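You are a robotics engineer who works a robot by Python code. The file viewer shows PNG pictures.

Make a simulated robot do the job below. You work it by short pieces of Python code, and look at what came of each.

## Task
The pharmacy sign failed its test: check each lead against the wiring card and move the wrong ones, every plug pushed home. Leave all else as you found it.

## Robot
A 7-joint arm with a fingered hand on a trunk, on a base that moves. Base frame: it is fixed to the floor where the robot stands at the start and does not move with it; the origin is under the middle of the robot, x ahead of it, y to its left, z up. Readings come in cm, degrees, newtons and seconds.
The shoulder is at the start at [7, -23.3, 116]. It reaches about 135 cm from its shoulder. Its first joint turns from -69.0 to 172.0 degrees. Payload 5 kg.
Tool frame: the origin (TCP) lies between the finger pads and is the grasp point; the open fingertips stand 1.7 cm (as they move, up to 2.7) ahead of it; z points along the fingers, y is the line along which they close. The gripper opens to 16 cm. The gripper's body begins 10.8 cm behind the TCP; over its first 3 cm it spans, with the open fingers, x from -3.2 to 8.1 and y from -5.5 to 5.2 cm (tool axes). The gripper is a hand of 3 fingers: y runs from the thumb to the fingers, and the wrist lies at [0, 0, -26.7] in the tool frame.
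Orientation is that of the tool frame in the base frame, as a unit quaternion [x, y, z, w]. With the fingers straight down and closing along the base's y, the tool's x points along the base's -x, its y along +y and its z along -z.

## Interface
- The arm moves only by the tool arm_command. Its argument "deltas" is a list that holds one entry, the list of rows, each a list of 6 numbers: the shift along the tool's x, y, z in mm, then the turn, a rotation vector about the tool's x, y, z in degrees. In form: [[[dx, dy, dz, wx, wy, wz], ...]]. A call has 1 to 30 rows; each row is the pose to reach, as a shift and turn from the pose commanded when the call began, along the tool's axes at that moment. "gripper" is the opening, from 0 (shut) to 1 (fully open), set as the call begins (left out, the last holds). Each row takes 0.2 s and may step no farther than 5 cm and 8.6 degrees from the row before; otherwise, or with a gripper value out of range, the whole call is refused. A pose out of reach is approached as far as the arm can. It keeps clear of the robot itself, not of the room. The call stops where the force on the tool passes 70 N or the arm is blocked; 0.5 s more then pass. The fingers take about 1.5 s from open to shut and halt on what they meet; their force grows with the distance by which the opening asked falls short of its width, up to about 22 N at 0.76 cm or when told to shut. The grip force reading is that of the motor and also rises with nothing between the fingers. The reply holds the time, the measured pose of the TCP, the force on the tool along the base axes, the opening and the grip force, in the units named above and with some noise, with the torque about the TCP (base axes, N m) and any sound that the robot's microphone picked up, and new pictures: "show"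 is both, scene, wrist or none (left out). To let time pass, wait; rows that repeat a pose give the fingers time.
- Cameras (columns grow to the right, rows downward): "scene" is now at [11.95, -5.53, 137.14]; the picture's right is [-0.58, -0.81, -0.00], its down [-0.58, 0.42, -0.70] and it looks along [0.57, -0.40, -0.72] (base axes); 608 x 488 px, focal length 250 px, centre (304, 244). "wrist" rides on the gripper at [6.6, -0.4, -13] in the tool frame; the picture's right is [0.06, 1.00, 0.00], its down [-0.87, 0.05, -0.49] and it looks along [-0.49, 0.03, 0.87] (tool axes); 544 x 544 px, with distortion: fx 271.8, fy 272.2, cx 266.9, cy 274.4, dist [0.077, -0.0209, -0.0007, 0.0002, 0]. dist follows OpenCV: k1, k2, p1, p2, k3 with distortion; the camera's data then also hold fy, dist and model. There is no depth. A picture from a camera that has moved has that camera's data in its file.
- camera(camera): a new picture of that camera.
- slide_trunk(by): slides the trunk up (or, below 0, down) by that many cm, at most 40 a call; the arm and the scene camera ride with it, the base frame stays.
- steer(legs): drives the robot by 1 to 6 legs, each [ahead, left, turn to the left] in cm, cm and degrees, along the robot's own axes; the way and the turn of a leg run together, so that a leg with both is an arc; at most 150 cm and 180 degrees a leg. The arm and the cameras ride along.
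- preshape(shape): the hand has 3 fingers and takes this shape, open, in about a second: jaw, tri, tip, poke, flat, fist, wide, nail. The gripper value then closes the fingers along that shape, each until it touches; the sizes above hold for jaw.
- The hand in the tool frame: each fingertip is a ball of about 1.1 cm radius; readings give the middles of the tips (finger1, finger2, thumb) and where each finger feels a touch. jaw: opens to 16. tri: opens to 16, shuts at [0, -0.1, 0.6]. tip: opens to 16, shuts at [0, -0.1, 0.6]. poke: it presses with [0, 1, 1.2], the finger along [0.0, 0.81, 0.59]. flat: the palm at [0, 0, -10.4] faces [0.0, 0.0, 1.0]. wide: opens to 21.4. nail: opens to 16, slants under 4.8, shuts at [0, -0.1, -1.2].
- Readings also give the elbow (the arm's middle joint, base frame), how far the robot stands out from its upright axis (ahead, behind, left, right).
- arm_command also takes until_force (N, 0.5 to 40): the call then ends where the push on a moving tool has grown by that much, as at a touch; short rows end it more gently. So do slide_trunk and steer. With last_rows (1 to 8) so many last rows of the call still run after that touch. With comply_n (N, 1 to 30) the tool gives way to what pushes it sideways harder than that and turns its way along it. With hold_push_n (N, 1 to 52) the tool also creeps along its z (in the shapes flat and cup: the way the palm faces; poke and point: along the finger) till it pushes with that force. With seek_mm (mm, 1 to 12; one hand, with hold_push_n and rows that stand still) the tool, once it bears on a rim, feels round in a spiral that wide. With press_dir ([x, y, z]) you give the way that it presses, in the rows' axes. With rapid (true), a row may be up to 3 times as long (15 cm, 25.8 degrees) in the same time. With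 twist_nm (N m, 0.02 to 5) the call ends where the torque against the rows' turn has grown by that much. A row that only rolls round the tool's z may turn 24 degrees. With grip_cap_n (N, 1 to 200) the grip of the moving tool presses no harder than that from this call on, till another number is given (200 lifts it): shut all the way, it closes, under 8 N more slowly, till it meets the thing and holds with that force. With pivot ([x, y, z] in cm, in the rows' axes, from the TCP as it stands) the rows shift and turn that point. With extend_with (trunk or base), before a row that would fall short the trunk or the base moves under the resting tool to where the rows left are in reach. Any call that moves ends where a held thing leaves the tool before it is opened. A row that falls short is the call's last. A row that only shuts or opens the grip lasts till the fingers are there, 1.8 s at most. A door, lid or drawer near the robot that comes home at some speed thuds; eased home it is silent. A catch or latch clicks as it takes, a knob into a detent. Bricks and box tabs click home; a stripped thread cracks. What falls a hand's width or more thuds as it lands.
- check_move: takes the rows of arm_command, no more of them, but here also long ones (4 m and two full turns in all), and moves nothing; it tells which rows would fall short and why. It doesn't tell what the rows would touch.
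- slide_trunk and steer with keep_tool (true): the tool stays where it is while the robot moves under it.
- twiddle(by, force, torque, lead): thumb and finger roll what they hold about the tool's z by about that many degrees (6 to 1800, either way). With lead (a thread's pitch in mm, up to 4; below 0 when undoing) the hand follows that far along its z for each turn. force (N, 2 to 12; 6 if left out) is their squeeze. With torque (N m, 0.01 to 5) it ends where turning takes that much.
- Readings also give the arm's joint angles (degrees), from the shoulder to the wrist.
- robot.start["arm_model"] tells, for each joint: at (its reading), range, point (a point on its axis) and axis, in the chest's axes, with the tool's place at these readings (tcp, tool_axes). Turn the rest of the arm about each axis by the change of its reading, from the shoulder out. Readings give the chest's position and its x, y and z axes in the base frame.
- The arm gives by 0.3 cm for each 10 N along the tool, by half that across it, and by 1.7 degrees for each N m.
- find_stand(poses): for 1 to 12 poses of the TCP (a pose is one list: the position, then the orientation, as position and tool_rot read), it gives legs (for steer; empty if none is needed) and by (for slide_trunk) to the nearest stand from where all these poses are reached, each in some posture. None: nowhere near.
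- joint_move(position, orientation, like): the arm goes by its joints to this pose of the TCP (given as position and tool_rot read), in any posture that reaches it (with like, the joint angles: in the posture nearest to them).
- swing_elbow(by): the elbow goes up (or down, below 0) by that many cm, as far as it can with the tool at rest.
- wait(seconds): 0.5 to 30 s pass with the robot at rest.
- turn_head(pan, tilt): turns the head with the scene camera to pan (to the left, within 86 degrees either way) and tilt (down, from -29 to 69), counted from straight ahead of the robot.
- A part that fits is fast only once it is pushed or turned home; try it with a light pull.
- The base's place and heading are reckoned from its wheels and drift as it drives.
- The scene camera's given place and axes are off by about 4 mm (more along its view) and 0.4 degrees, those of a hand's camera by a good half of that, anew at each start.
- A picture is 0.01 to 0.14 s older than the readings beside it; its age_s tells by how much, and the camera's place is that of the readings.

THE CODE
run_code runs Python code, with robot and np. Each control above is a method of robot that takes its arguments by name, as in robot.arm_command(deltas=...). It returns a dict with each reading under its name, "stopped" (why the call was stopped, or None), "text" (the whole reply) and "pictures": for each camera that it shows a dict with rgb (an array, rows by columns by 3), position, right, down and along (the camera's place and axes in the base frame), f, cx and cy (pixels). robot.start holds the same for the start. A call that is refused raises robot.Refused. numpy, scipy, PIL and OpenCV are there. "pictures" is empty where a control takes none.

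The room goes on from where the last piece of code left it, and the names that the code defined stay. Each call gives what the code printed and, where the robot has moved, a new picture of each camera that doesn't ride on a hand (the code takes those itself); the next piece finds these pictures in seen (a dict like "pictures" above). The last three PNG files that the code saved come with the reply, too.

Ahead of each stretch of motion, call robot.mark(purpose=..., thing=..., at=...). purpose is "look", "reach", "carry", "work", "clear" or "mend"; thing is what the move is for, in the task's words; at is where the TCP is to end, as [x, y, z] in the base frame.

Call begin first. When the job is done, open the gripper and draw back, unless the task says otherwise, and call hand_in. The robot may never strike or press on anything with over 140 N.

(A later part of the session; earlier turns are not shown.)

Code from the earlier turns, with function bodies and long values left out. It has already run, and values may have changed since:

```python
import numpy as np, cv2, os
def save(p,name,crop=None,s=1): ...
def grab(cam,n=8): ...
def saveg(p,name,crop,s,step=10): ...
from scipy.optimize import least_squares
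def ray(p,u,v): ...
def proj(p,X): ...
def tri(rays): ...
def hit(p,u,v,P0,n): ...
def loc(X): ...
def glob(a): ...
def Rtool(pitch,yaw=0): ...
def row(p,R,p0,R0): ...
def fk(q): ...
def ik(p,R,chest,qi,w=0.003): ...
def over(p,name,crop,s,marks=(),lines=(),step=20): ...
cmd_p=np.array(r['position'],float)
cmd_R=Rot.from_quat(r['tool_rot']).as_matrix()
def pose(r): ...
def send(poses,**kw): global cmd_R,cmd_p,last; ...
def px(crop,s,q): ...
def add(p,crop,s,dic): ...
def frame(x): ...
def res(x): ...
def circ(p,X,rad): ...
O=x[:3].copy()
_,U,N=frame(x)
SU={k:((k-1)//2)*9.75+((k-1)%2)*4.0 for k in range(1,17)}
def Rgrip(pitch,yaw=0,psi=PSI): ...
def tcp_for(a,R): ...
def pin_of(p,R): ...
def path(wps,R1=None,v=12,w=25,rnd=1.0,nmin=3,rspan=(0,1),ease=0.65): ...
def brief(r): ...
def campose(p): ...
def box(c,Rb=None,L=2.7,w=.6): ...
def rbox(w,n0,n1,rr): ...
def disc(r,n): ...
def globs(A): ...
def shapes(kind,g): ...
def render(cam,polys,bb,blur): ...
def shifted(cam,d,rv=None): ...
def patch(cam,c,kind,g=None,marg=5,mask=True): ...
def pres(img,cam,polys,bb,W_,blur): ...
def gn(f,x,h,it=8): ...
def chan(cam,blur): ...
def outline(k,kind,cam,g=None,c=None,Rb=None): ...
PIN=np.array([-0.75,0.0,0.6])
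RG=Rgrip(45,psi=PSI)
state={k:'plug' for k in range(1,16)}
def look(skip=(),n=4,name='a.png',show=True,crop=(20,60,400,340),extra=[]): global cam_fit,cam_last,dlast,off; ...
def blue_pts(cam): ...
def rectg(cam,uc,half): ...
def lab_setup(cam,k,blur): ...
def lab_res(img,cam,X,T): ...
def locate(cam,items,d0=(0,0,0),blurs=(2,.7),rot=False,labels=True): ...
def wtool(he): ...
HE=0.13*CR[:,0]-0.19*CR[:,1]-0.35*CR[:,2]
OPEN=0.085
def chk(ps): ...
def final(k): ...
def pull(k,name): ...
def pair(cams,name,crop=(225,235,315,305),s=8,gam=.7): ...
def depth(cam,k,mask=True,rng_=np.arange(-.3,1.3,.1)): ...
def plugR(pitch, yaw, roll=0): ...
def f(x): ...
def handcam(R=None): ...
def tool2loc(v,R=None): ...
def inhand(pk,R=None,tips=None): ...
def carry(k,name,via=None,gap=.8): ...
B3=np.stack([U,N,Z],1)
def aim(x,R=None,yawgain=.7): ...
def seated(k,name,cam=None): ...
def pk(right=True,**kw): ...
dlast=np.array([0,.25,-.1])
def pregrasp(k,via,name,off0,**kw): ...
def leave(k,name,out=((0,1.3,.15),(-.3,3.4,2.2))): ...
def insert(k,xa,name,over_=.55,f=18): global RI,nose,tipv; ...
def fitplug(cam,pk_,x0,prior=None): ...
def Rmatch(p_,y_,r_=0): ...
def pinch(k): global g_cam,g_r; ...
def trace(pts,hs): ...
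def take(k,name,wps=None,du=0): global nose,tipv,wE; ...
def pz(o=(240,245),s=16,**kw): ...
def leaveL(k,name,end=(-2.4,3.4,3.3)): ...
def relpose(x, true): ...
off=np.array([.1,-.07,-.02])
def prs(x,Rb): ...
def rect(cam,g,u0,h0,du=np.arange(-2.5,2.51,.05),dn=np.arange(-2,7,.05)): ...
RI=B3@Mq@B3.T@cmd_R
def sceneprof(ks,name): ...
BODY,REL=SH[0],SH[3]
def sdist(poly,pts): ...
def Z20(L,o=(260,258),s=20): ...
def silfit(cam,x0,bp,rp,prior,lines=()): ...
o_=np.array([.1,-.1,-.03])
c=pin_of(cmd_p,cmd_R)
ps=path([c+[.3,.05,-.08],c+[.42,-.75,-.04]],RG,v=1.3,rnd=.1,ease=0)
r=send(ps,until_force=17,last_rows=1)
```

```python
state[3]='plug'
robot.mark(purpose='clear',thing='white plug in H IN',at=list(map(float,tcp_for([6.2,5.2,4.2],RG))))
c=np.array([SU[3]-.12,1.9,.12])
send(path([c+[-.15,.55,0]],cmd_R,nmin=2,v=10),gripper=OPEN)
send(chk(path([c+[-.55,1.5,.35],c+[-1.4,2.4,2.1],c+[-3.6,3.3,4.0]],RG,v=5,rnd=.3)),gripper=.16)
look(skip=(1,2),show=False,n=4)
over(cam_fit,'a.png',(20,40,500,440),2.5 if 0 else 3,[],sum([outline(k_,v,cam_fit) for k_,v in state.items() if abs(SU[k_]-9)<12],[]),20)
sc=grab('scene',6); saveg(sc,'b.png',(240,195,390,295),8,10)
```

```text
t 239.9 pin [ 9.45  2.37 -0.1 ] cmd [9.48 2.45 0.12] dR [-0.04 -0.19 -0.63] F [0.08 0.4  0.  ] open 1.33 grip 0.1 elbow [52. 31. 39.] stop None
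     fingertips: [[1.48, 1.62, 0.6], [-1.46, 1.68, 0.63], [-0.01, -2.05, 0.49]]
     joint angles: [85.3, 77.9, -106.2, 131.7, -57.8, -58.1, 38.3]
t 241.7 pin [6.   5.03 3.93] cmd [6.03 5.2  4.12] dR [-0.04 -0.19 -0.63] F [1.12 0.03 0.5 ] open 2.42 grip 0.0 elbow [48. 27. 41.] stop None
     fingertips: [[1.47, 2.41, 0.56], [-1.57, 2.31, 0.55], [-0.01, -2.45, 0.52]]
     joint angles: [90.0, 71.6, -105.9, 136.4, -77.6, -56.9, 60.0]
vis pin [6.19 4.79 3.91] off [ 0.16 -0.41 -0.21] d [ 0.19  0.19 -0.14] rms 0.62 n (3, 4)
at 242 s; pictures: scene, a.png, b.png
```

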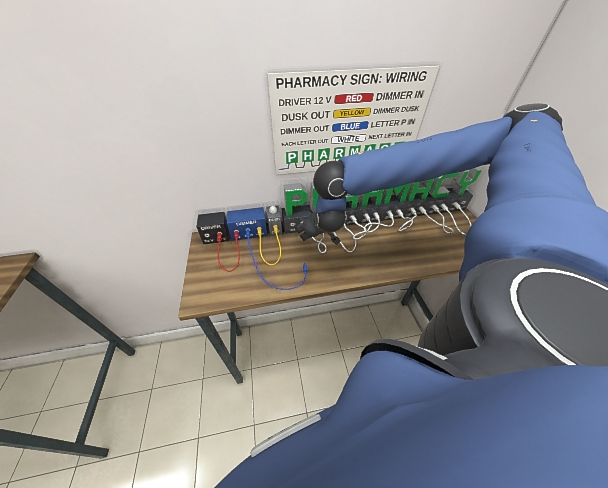

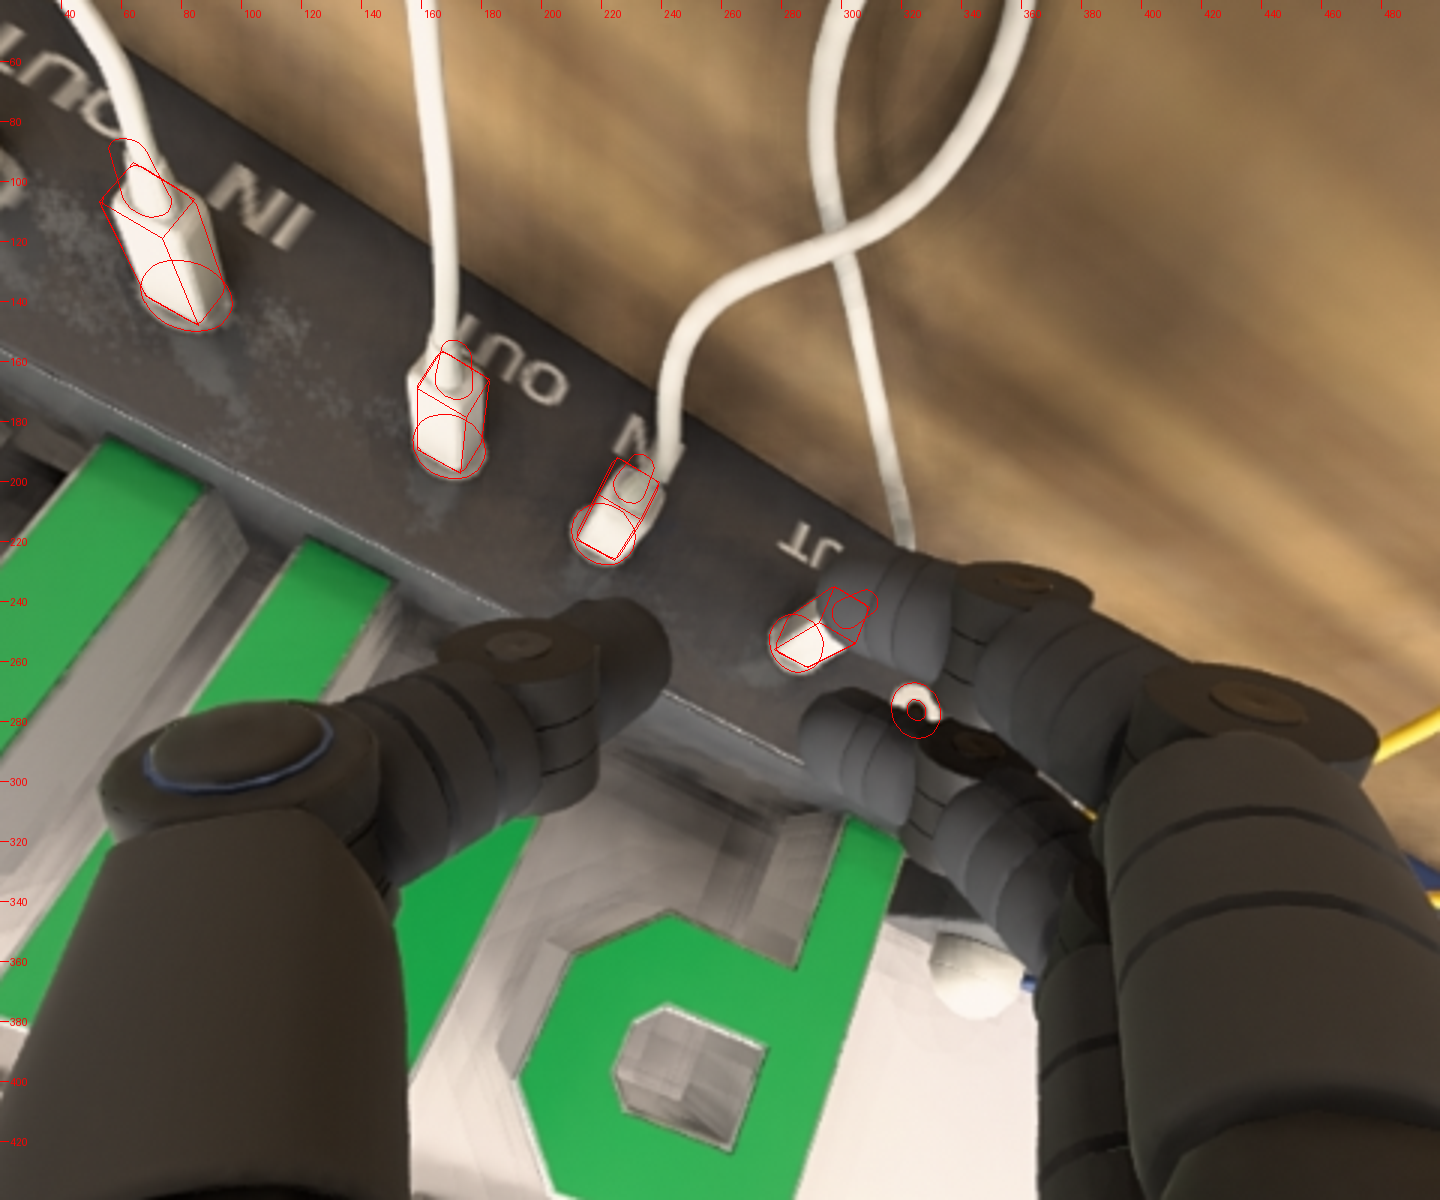

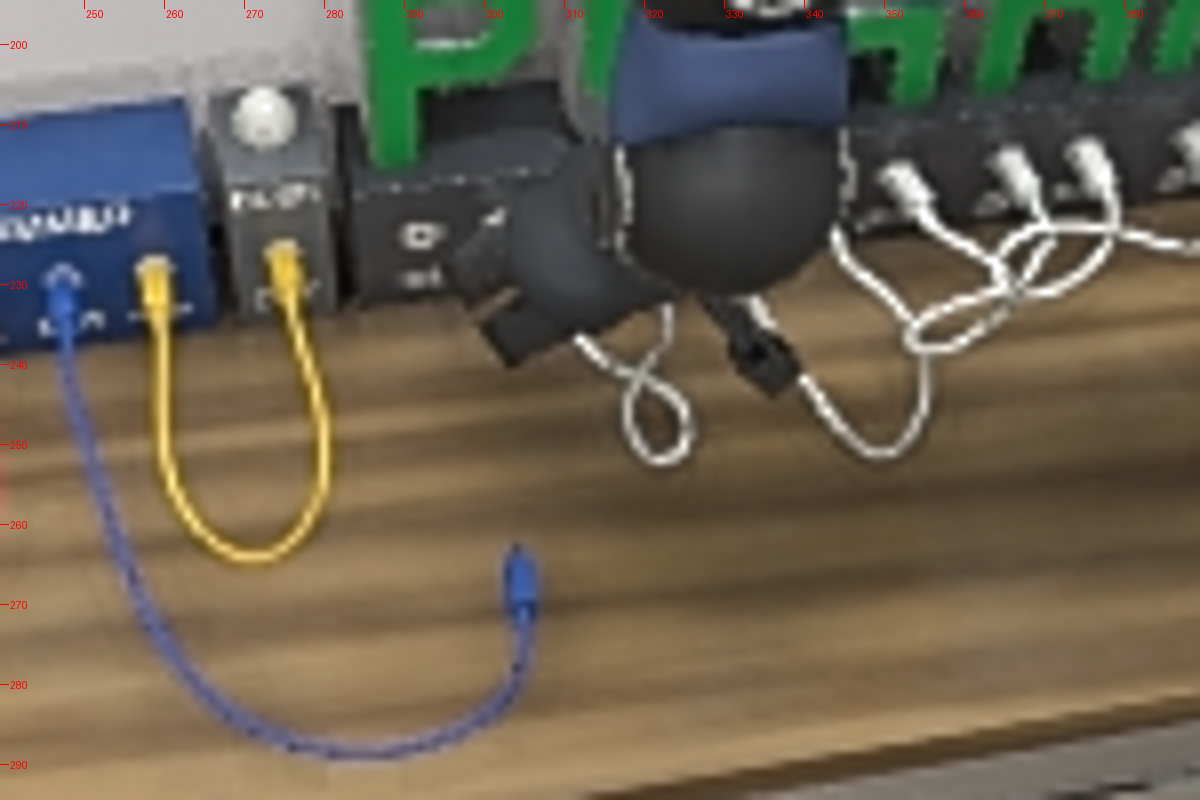

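```python
RV=Rgrip(3,0,0.)
RP=B3@plugR(0,-6,0)@B3.T@RV
print([loc(O+RP[:,i]) for i in range(3)])
ps=path([[5.2,8,6.2],[1.3,19.2,3.0]],RP,v=11,w=28,rnd=2)
ps2=ps+[(tcp_for(a,R),R) for a,R in [([1.3,19.2,-4.0],RP),([1.2,18,1.5],RP),([0,6,1],RV),([0,1.7,-1.2],RV)]][:30-len(ps)]
print(len(ps)); print(robot.check_move(deltas=[[list(map(float,row(p,R,cmd_p,cmd_R))) for p,R in ps2]])['text'])
```

```text
[array([-0.1 ,  0.99, -0.05]), array([-0.99, -0.1 ,  0.  ]), array([ 0.01, -0.05, -1.  ])]
10
every row is in reach
fingertips at the last pose, as now bent (base frame): [[66.9, -22.8, 85.0], [69.6, -24.2, 85.2], [66.2, -27.8, 85.2]]
at 242 s; pictures: scene
```

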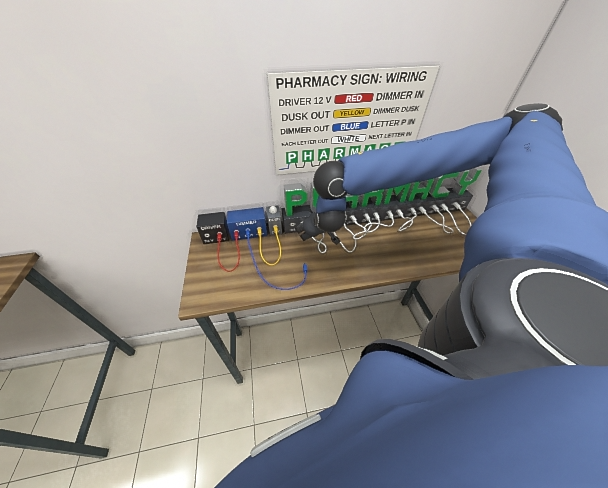

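```python
RV=Rgrip(1.5,0,0.)
RP=B3@plugR(0,-6,0)@B3.T@RV
robot.mark(purpose='reach',thing='blue plug on the table',at=list(map(float,glob([1.2,20.0,-3.9]))))
send(chk(path([[5.2,8,6.0],[1.3,19.0,1.2]],RP,v=10,w=26,rnd=2,rspan=(0,.9))),gripper=.3)
h1=grab('wrist',4)
r=robot.preshape(shape='nail'); print(r['text'])
h2=grab('wrist',4)
saveg(h1,'a.png',(0,0,544,544),2,40); saveg(h2,'b.png',(0,0,544,544),2,40)
```

```text
t 245.1 pin [ 1.22 18.63  0.9 ] cmd [ 1.3 19.   1.2] dR [-0.21 -0.11 -0.11] F [ 0.1  -0.27  0.2 ] open 4.86 grip 0.1 elbow [41. 22. 50.] stop None
     fingertips: [[1.54, 3.41, 0.61], [-1.47, 3.46, 0.6], [0.03, -3.59, 0.57]]
     joint angles: [109.3, 62.3, -120.9, 132.4, -74.5, -4.4, 98.5]
time: 246.0
position: [51.15, -19.36, 87.97]
tool_rot: [0.268, 0.963, -0.006, 0.014]
contact_force: [0.5, 0.3, 0.5]
moment: [0.01, 0.05, 0.02]
opening: 15.91
grip_force: 0.0
shape: nail
fingertips: [[1.5, 8.79, 0.79], [-1.46, 8.82, 0.7], [-0.01, -9.03, 0.63]]
joint angles: [109.3, 62.3, -120.9, 132.4, -74.6, -4.4, 98.4]
elbow: [31.91, -54.54, 136.51]
trunk travel left (down, up): [-67.3, 26.7]
robot x, y, heading: [-2.96, 17.11, -0.3]
stands out: [61.8, 28.0, 28.0, 81.3]
chest position: [-2.59, 16.46, 128.53]
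chest axes: [[1.0, -0.0034, -0.0033], [0.0034, 1.0, 0.0051], [0.0033, -0.0051, 1.0]]
head pan, tilt: [-35.4, 45.5]
stops so far: 1
at 246 s; pictures: scene, a.png, b.png
```

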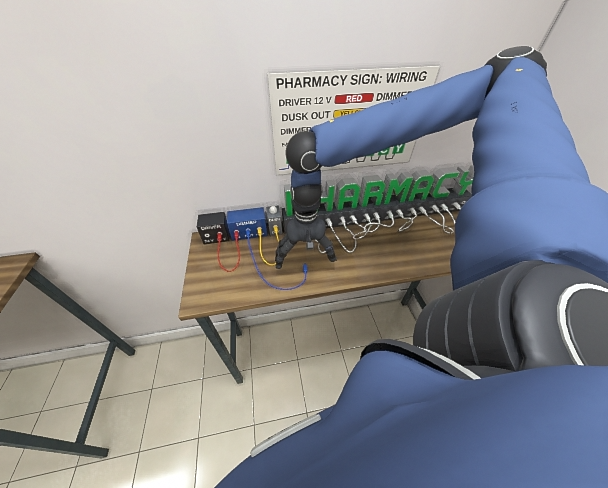

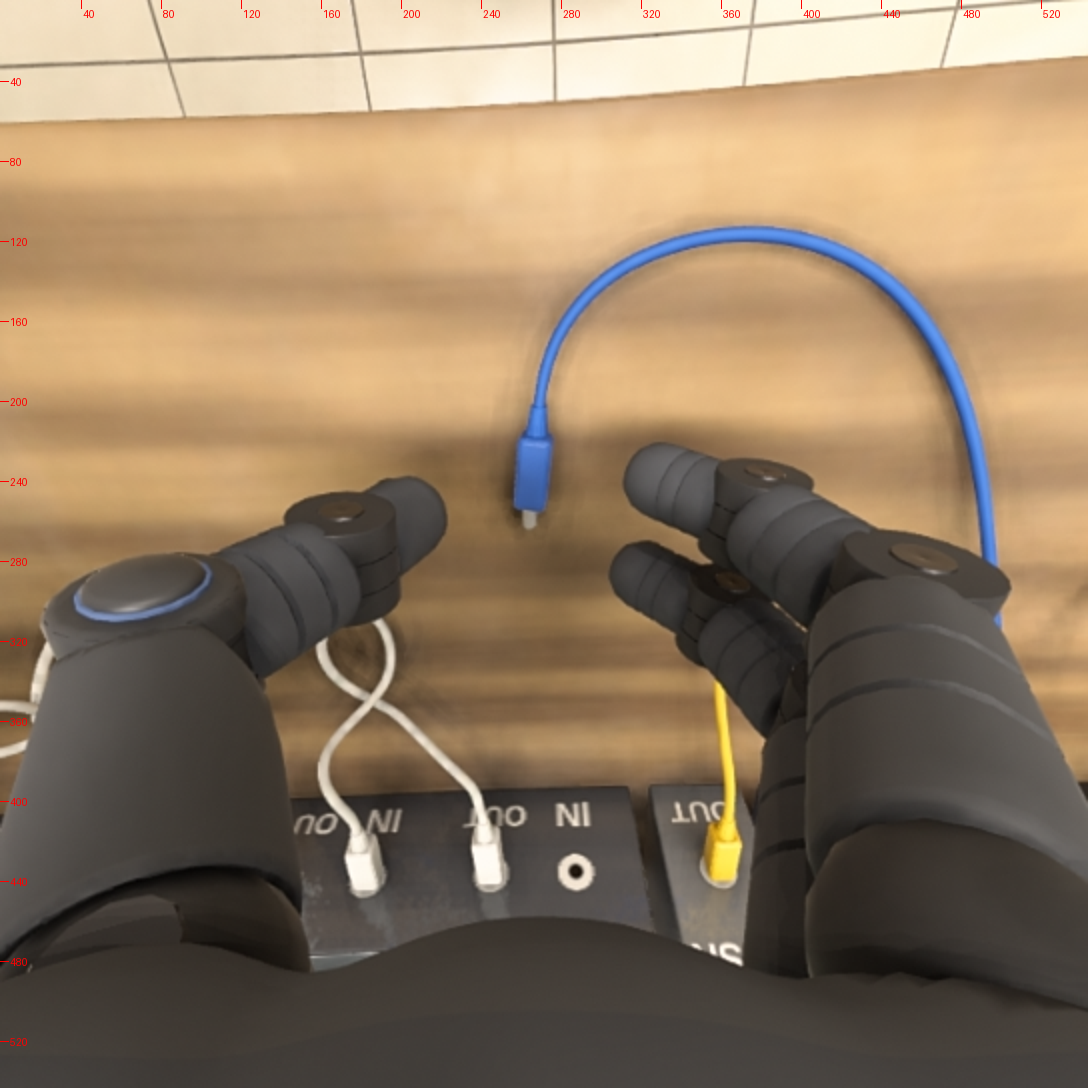

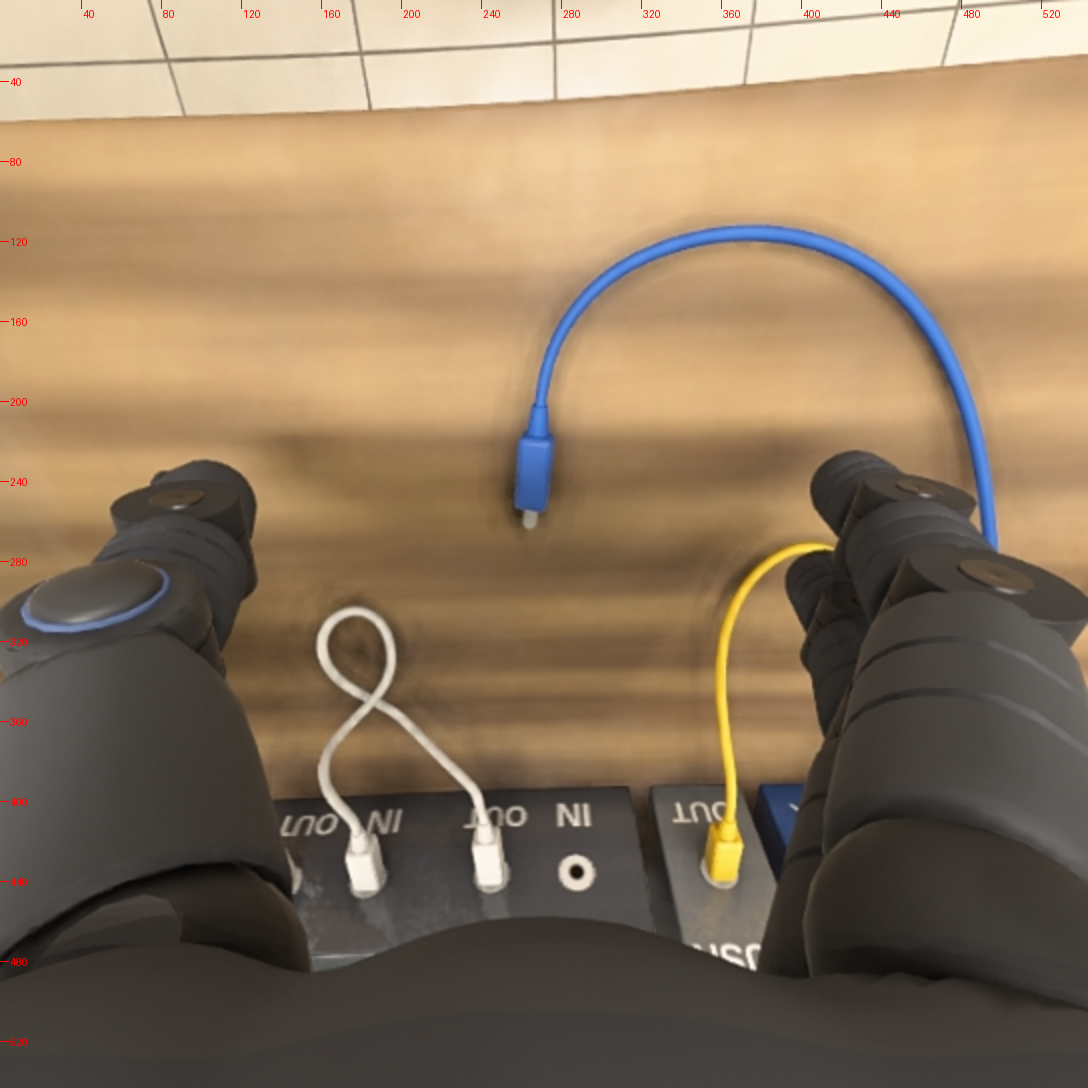

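```python
def lookat(ks,n=4):
    global dlast,cam_last,cam_fit,off
    cam=grab('wrist',n); cam_last=cam
    d,e,m=locate(cam,{k:state[k] for k in ks},dlast); dlast=d; cam_fit=shifted(cam,d)
    p,R=campose(cam_fit); true=pin_of(p-R@HE,R); off=true-pin_of(cmd_p,cmd_R)
    print('vis pin',true,'off',off,'d',d,'rms %.2f'%e,'n',m); return true
lookat((1,2,3))
over(cam_fit,'b.png',(160,380,400,490),6,[glob([-6.7,0,0]),glob([0,0,2.7]),glob([0,0,-4.1])],sum([outline(k_,state[k_],cam_fit) for k_ in (1,2,3)],[]),20)
pair([cam_last],'a.png',crop=(240,190,295,270),s=13,gam=1.)
for nm,q in dict(botedge=(280,394),top=(200,477),duskR=(327,394),yel=(360,434)).items(): print(nm,loc(hit(cam_fit,*q,O,N)))
sc=grab('scene',6)
for nm,q in dict(s1=(292.2,224),dusk_top_front=(275,216.5),sign_top=(292,217.8),dusk_sock=(275,226.5)).items(): print(nm,loc(hit(sc,*q,O,N)))
```

```text
vis pin [ 1.21 18.33  0.95] off [-0.09 -0.67 -0.25] d [-0.14  0.03  0.04] rms 0.46 n (3, 3)
botedge [ 0.55  0.   -4.28]
top [7.54 0.   3.08]
duskR [-4.45  0.   -4.18]
yel [-6.68 -0.   -0.09]
s1 [-0.48  0.    1.22]
dusk_top_front [-6.56 -0.    5.78]
sign_top [-0.44  0.    4.23]
dusk_sock [-6.97  0.    1.05]
at 246 s; pictures: b.png, a.png
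```

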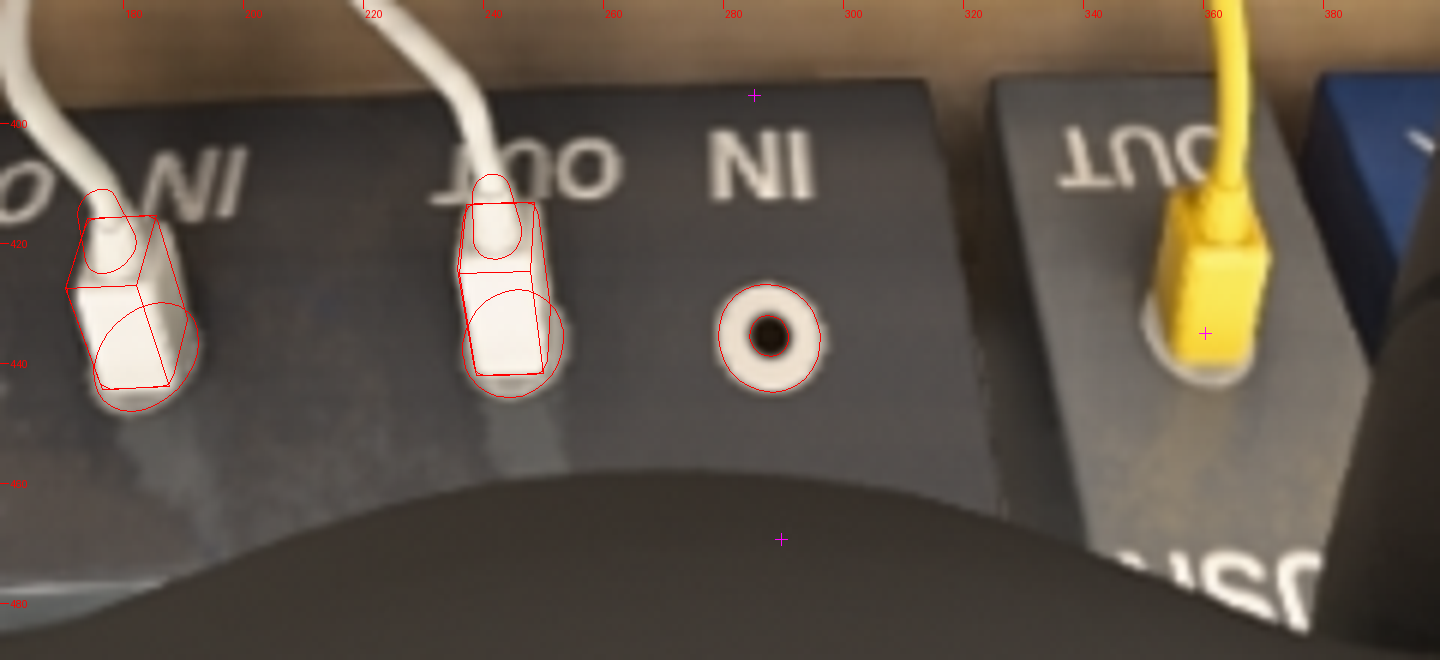

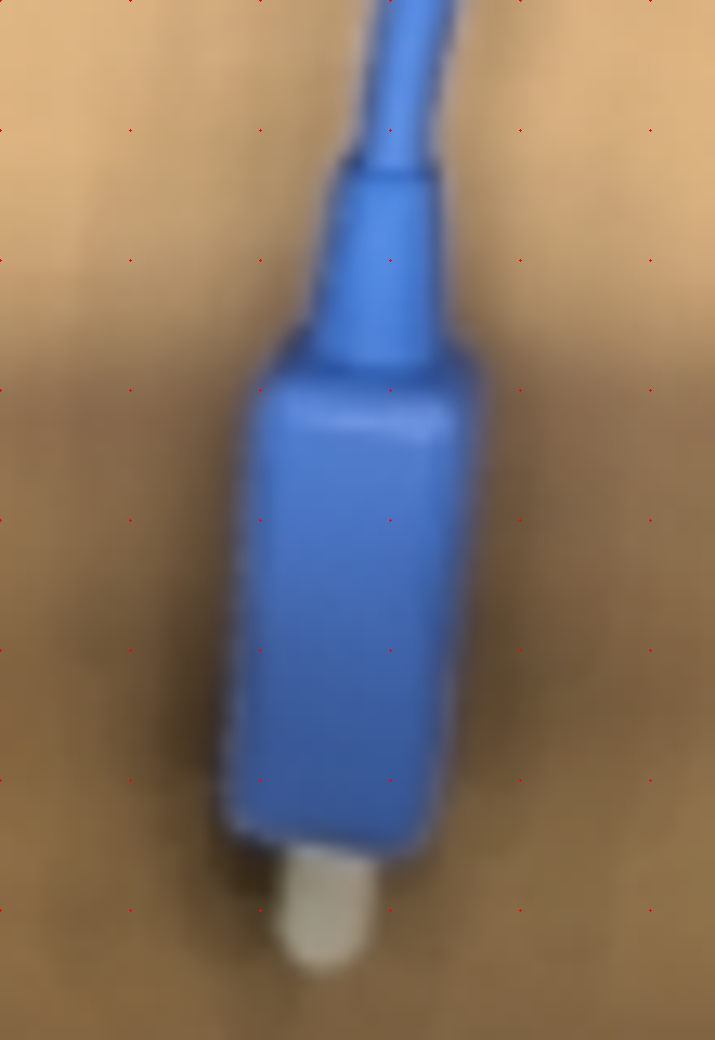

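```python
PINS=np.r_[disc(.25,0),disc(.25,-.9),disc(.177,-1.077),disc(.096,-1.13),disc(.01,-1.15)]
o_=(240,190)
bp=Z20([(250,420),(240,520),(230,650),(222,780),(232,835),(270,842),(400,858),(428,835),(445,740),(465,580),(483,400),(470,350),(285,345)],o_,13)
rp=Z20([(312,290),(325,220),(340,160),(440,170),(445,240),(447,300)],o_,13)
pp=Z20([(277,880),(277,930),(322,974),(370,935),(377,885)],o_,13)
def silfit2(cam,x0,bp,rp,pp,prior):
    def f(x):
        Rb=plugR(*x[3:]); P=lambda S: proj(cam,globs(x[:3]+np.atleast_2d(S)@Rb.T))
        e=[sdist(P(S_),q)/.35 for S_,q in ((BODY,bp),(REL,rp),(PINS,pp)) if len(q)]
        return np.r_[np.concatenate(e),prior(x,Rb)]
    def J(x):
        h=np.array([.01]*3+[.2]*3); return np.stack([(f(x+h[i]*np.eye(6)[i])-f(x-h[i]*np.eye(6)[i]))/(2*h[i]) for i in range(6)],1)
    s=least_squares(f,x0,jac=J,x_scale=[.1,.1,.1,2,2,2]); x=s.x; Rb=plugR(*x[3:])
    cov=np.linalg.inv(s.jac.T@s.jac); tp=x[:3]+Rb@[0,-1.15,0]
    print('nose',x[:3],'ang',x[3:],'tip',tp,'rms %.2f'%np.sqrt(np.mean(s.fun**2)),'sd',np.sqrt(np.diag(cov)))
    return x
xb=silfit2(cam_fit,[1.4,17.7,-3.6,0,-6,0],bp,rp,pp,lambda x,Rb:[(x[2]+3.63)/.03,x[3]/.5,x[5]/1])
xf=silfit2(cam_fit,xb,bp,rp,pp,lambda x,Rb:[x[5]/3])
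def drawplug(cam,x,name,crop,s):
    Rb=plugR(*x[3:]); L_=outline(1,'free',cam,c=x[:3],Rb=Rb)
    X=globs(PINS@Rb.T+x[:3]); h=cv2.convexHull(proj(cam,X).astype(np.float32),returnPoints=False)[:,0]
    over(cam,name,crop,s,[],L_+[(X[h[i]],X[h[(i+1)%len(h)]]) for i in range(len(h))],10)
drawplug(cam_fit,xb,'a.png',(240,190,295,270),13)
```

```text
nose [ 1.29 17.37 -3.63] ang [ 0.77 -7.75 -2.04] tip [ 1.45 16.23 -3.65] rms 1.72 sd [0.01 0.02 0.03 0.49 0.21 0.84]
nose [ 1.26 17.6  -3.28] ang [10.48 -7.28 -6.22] tip [ 1.4  16.48 -3.49] rms 0.98 sd [0.01 0.07 0.13 1.45 0.22 1.28]
at 246 s; pictures: a.png
```

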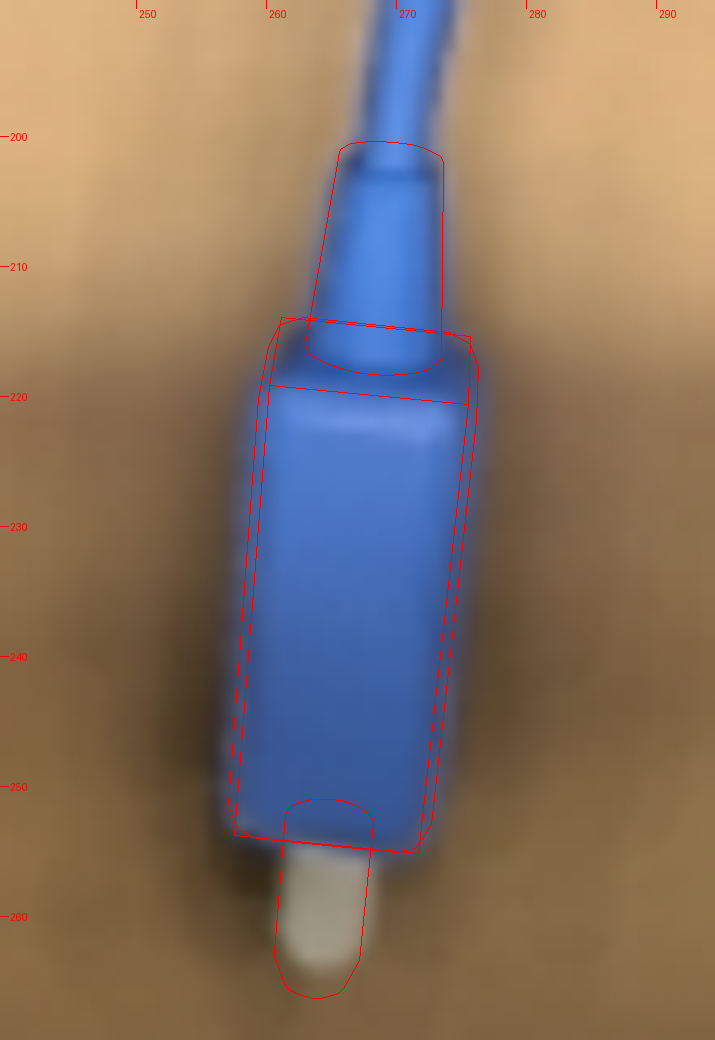

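```python
PIN0=PIN.copy(); PIN=np.zeros(3)
RP=B3@plugR(0,-7.6,0)@B3.T@RV
gp=xb[:3]+plugR(0,xb[4],0)@[0,2.2,0]; print(gp)
off=np.array([-.09,-.6,-.2])
robot.mark(purpose='reach',thing='blue plug on the table',at=list(map(float,glob([gp[0],gp[1],-4.0]))))
send(chk(path([np.array([gp[0],gp[1],-1.9])-off],RP,v=2.6,nmin=6)),gripper=.165)
h3=grab('wrist',4); saveg(h3,'a.png',(140,140,420,400),4,20)
lookat((1,2,3))
```

```text
[ 0.99 19.55 -3.63]
t 247.9 pin [ 0.92 19.71 -2.  ] cmd [ 1.08 20.15 -1.7 ] dR [-0.23  0.13 -0.29] F [0.12 0.5  0.5 ] open 4.75 grip 0.0 elbow [41. 21. 48.] stop None
     fingertips: [[1.49, 2.81, -1.07], [-1.5, 2.8, -1.11], [0.04, -4.11, -0.41]]
     joint angles: [106.9, 61.4, -122.9, 131.5, -71.9, -7.3, 99.5]
vis pin [ 1.1  19.45 -2.01] off [ 0.01 -0.7  -0.31] d [-0.12 -0.11  0.13] rms 0.47 n (3, 3)
at 248 s; pictures: scene, a.png
```

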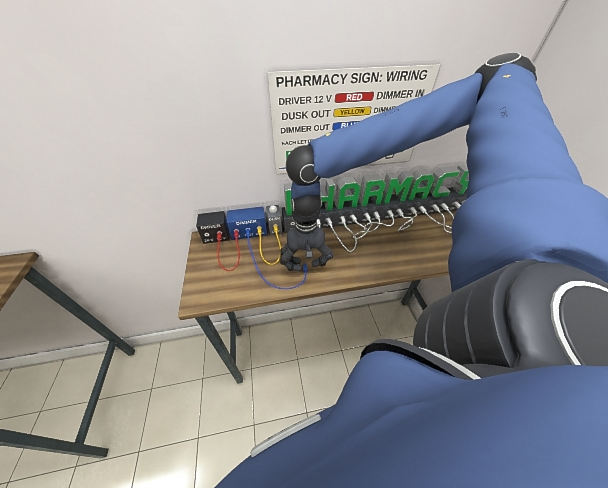

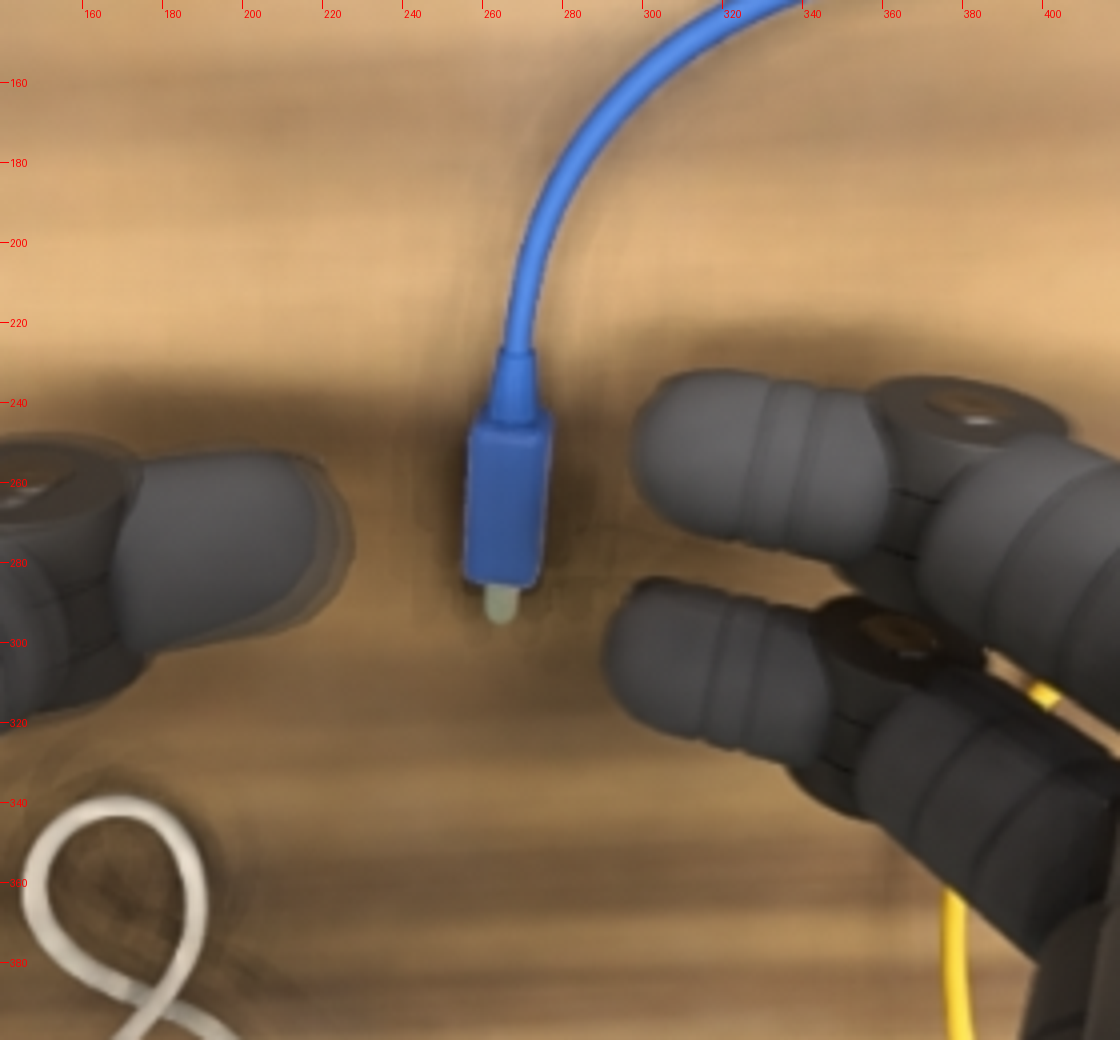

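```python
tr=lookat((1,2,3)); h3=cam_fit
saveg(cam_last,'a.png',(100,170,460,400),4,20)
print(robot.check_move(deltas=[[[0,0,0,0,0,0]]])['text'])
sc=grab('scene',8); saveg(sc,'b.png',(270,225,345,290),14,10)
pair([cam_last],'c.png',crop=(225,215,310,305),s=11,gam=1.)
```

```text
vis pin [ 1.1  19.45 -2.01] off [ 0.02 -0.7  -0.31] d [-0.12 -0.11  0.13] rms 0.47 n (3, 3)
every row is in reach
fingertips at the last pose, as now bent (base frame): [[50.8, -16.1, 85.7], [53.4, -17.8, 85.8], [49.2, -21.5, 85.8]]
at 248 s; pictures: scene, a.png, b.png, c.png
```

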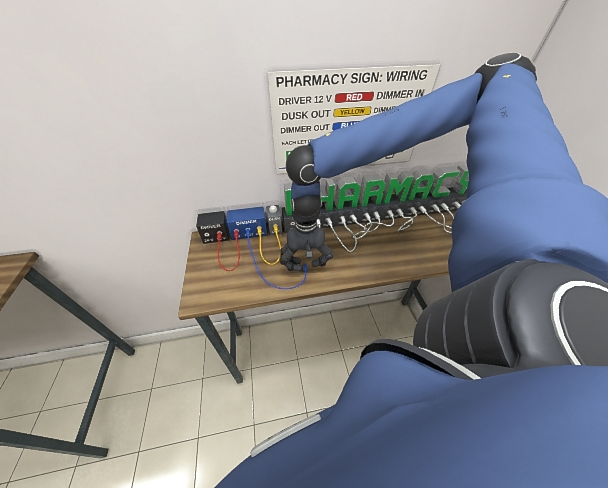

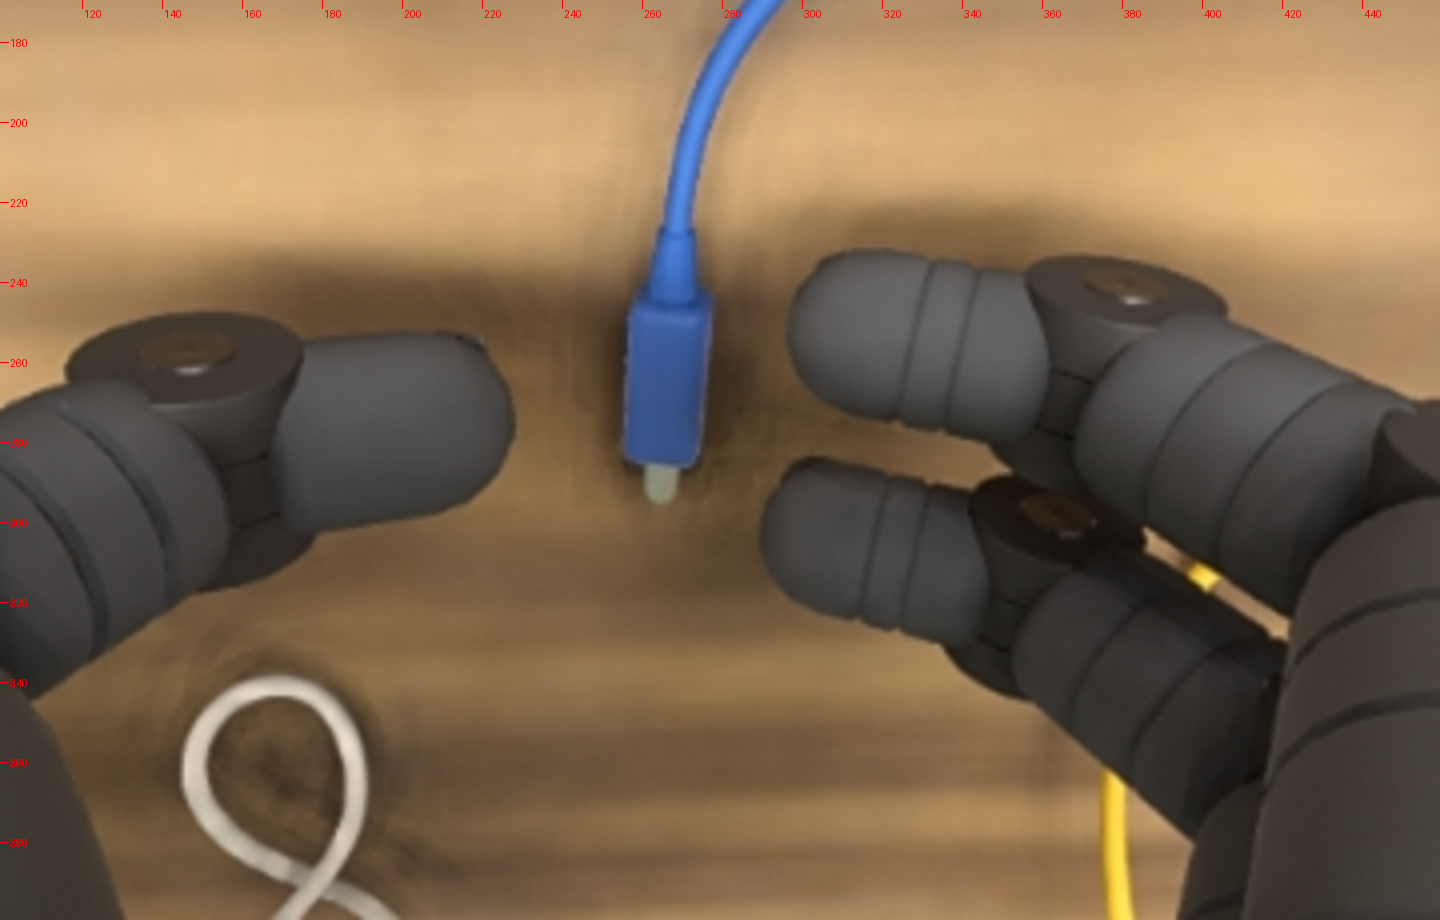

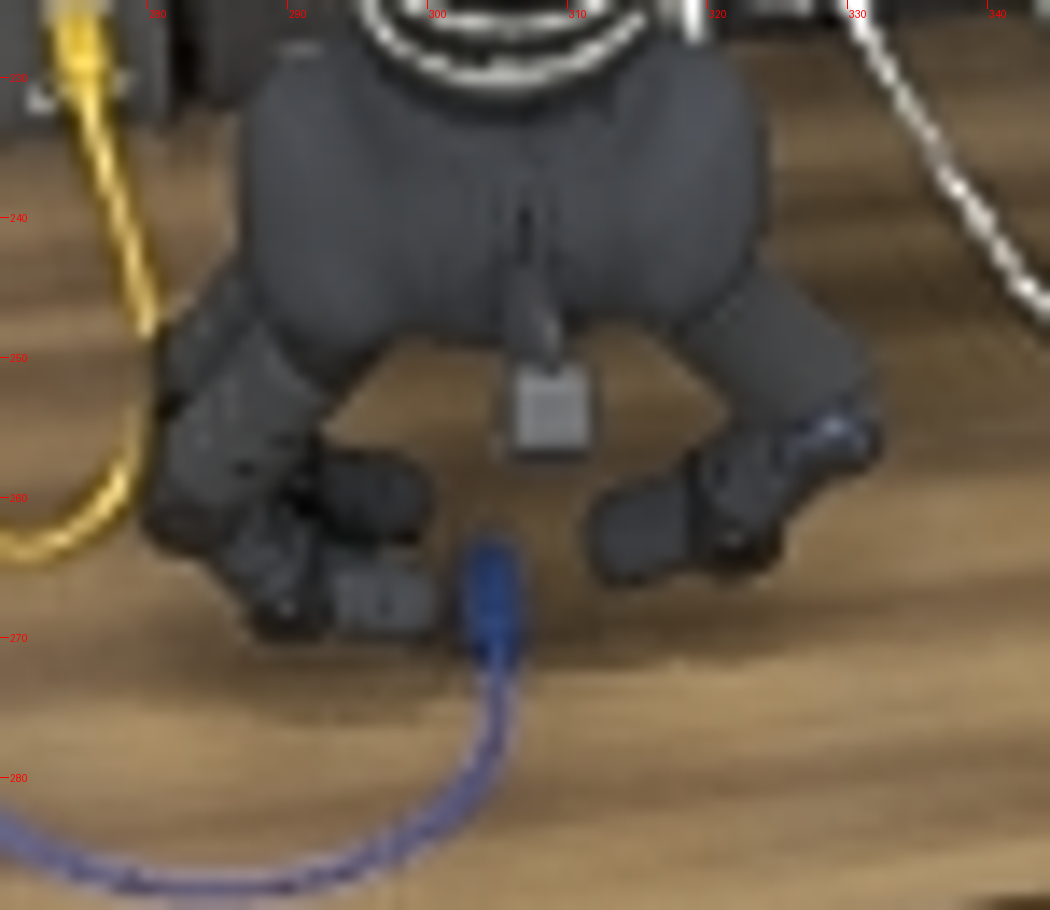

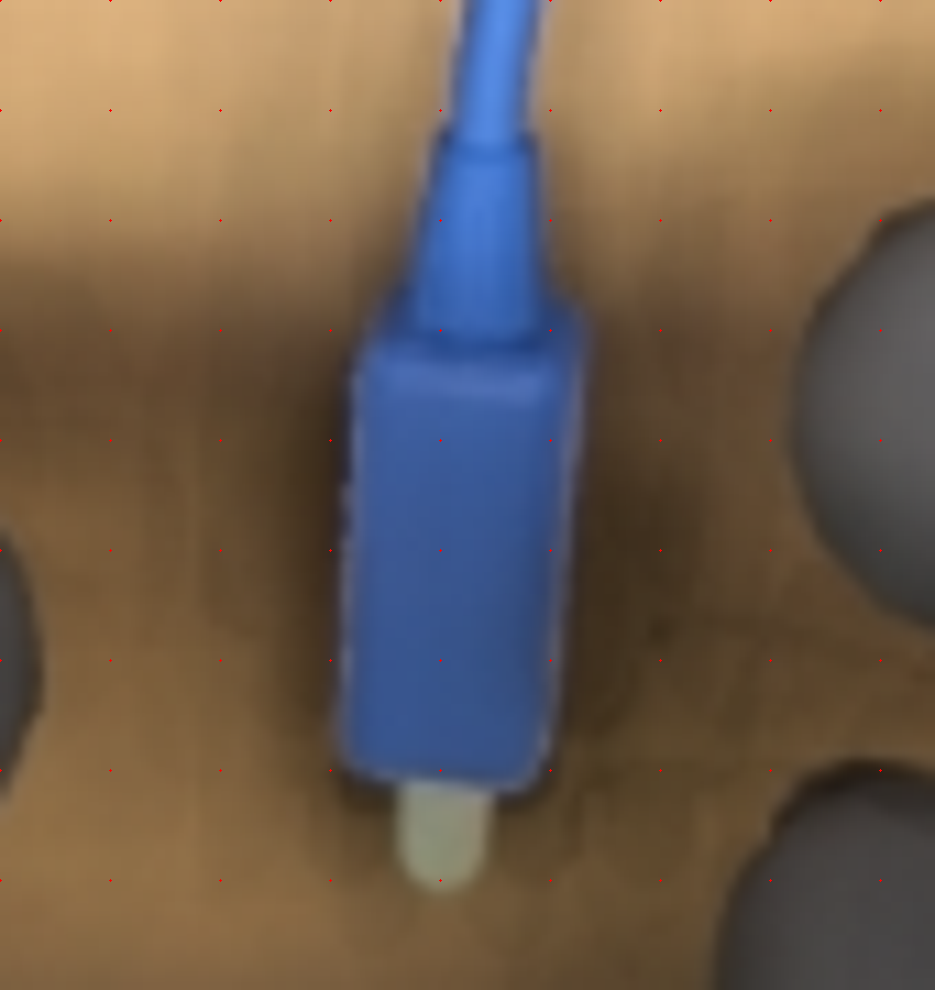

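```python
o_=(225,215)
bp=Z20([(352,400),(343,520),(340,650),(336,745),(360,773),(520,792),(550,755),(562,640),(575,500),(590,345),(570,300),(385,300)],o_,11)
rp=Z20([(412,270),(425,200),(437,140),(540,140),(545,210),(552,275)],o_,11)
pp=Z20([(396,800),(397,850),(441,896),(485,855),(492,810)],o_,11)
xb2=silfit2(h3,xb,bp,rp,pp,lambda x,Rb:[((x[:3]+Rb@[0,2,0])[2]+3.63)/.03,x[5]/1])
gp=xb2[:3]+plugR(*xb2[3:])@[0,2.27,0]; print(gp)
robot.mark(purpose='mend',thing='change back to the tip shape for the blue plug',at=list(map(float,glob([gp[0],gp[1],-.9]))))
send(path([np.array([gp[0],gp[1],-.9])-off],RP,v=4,nmin=2))
r=robot.preshape(shape='tip')
PIN=np.array([0,0,.55])
RV=Rgrip(1.0,0,2.0); RP=B3@plugR(0,xb2[4],0)@B3.T@RV
robot.mark(purpose='reach',thing='blue plug on the table',at=list(map(float,tcp_for([gp[0],gp[1],-3.2],RP))))
send(chk(path([np.array([gp[0],gp[1],-2.0])-off],RP,v=2.6,nmin=8)),gripper=.14)
tr=lookat((1,2,3)); h4=cam_fit
pair([cam_last],'c.png',crop=(215,215,320,325),s=9,gam=1.)
```

```text
nose [ 1.29 17.34 -3.75] ang [ 4.72 -7.8  -2.37] tip [ 1.45 16.2  -3.85] rms 1.65 sd [0.01 0.02 0.03 0.73 0.19 0.81]
[ 0.99 19.58 -3.57]
t 249.2 pin [ 1.01 20.01 -0.75] cmd [ 0.97 20.28 -0.59] dR [-0.23  0.13 -0.29] F [0.22 0.23 0.6 ] open 2.67 grip 0.1 elbow [41. 22. 49.] stop None
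     fingertips: [[1.49, 2.37, -1.13], [-1.52, 2.42, -1.19], [0.04, -2.61, -1.36]]
     joint angles: [107.8, 61.6, -122.2, 132.1, -72.8, -6.3, 100.1]
t 252.2 pin [ 0.82 19.99 -2.01] cmd [ 0.97 20.28 -1.69] dR [-0.28 -0.01 -0.78] F [ 0.   0.  -0.2] open 3.65 grip 0.4 elbow [41. 21. 48.] stop None
     fingertips: [[1.48, 2.53, 0.56], [-1.55, 2.49, 0.64], [-0.04, -3.52, 0.52]]
     joint angles: [107.1, 61.6, -122.2, 131.8, -72.4, -6.6, 98.5]
vis pin [ 0.95 19.61 -2.05] off [-0.02 -0.67 -0.36] d [-0.16 -0.11  0.07] rms 0.52 n (3, 3)
at 252 s; pictures: scene, c.png
```

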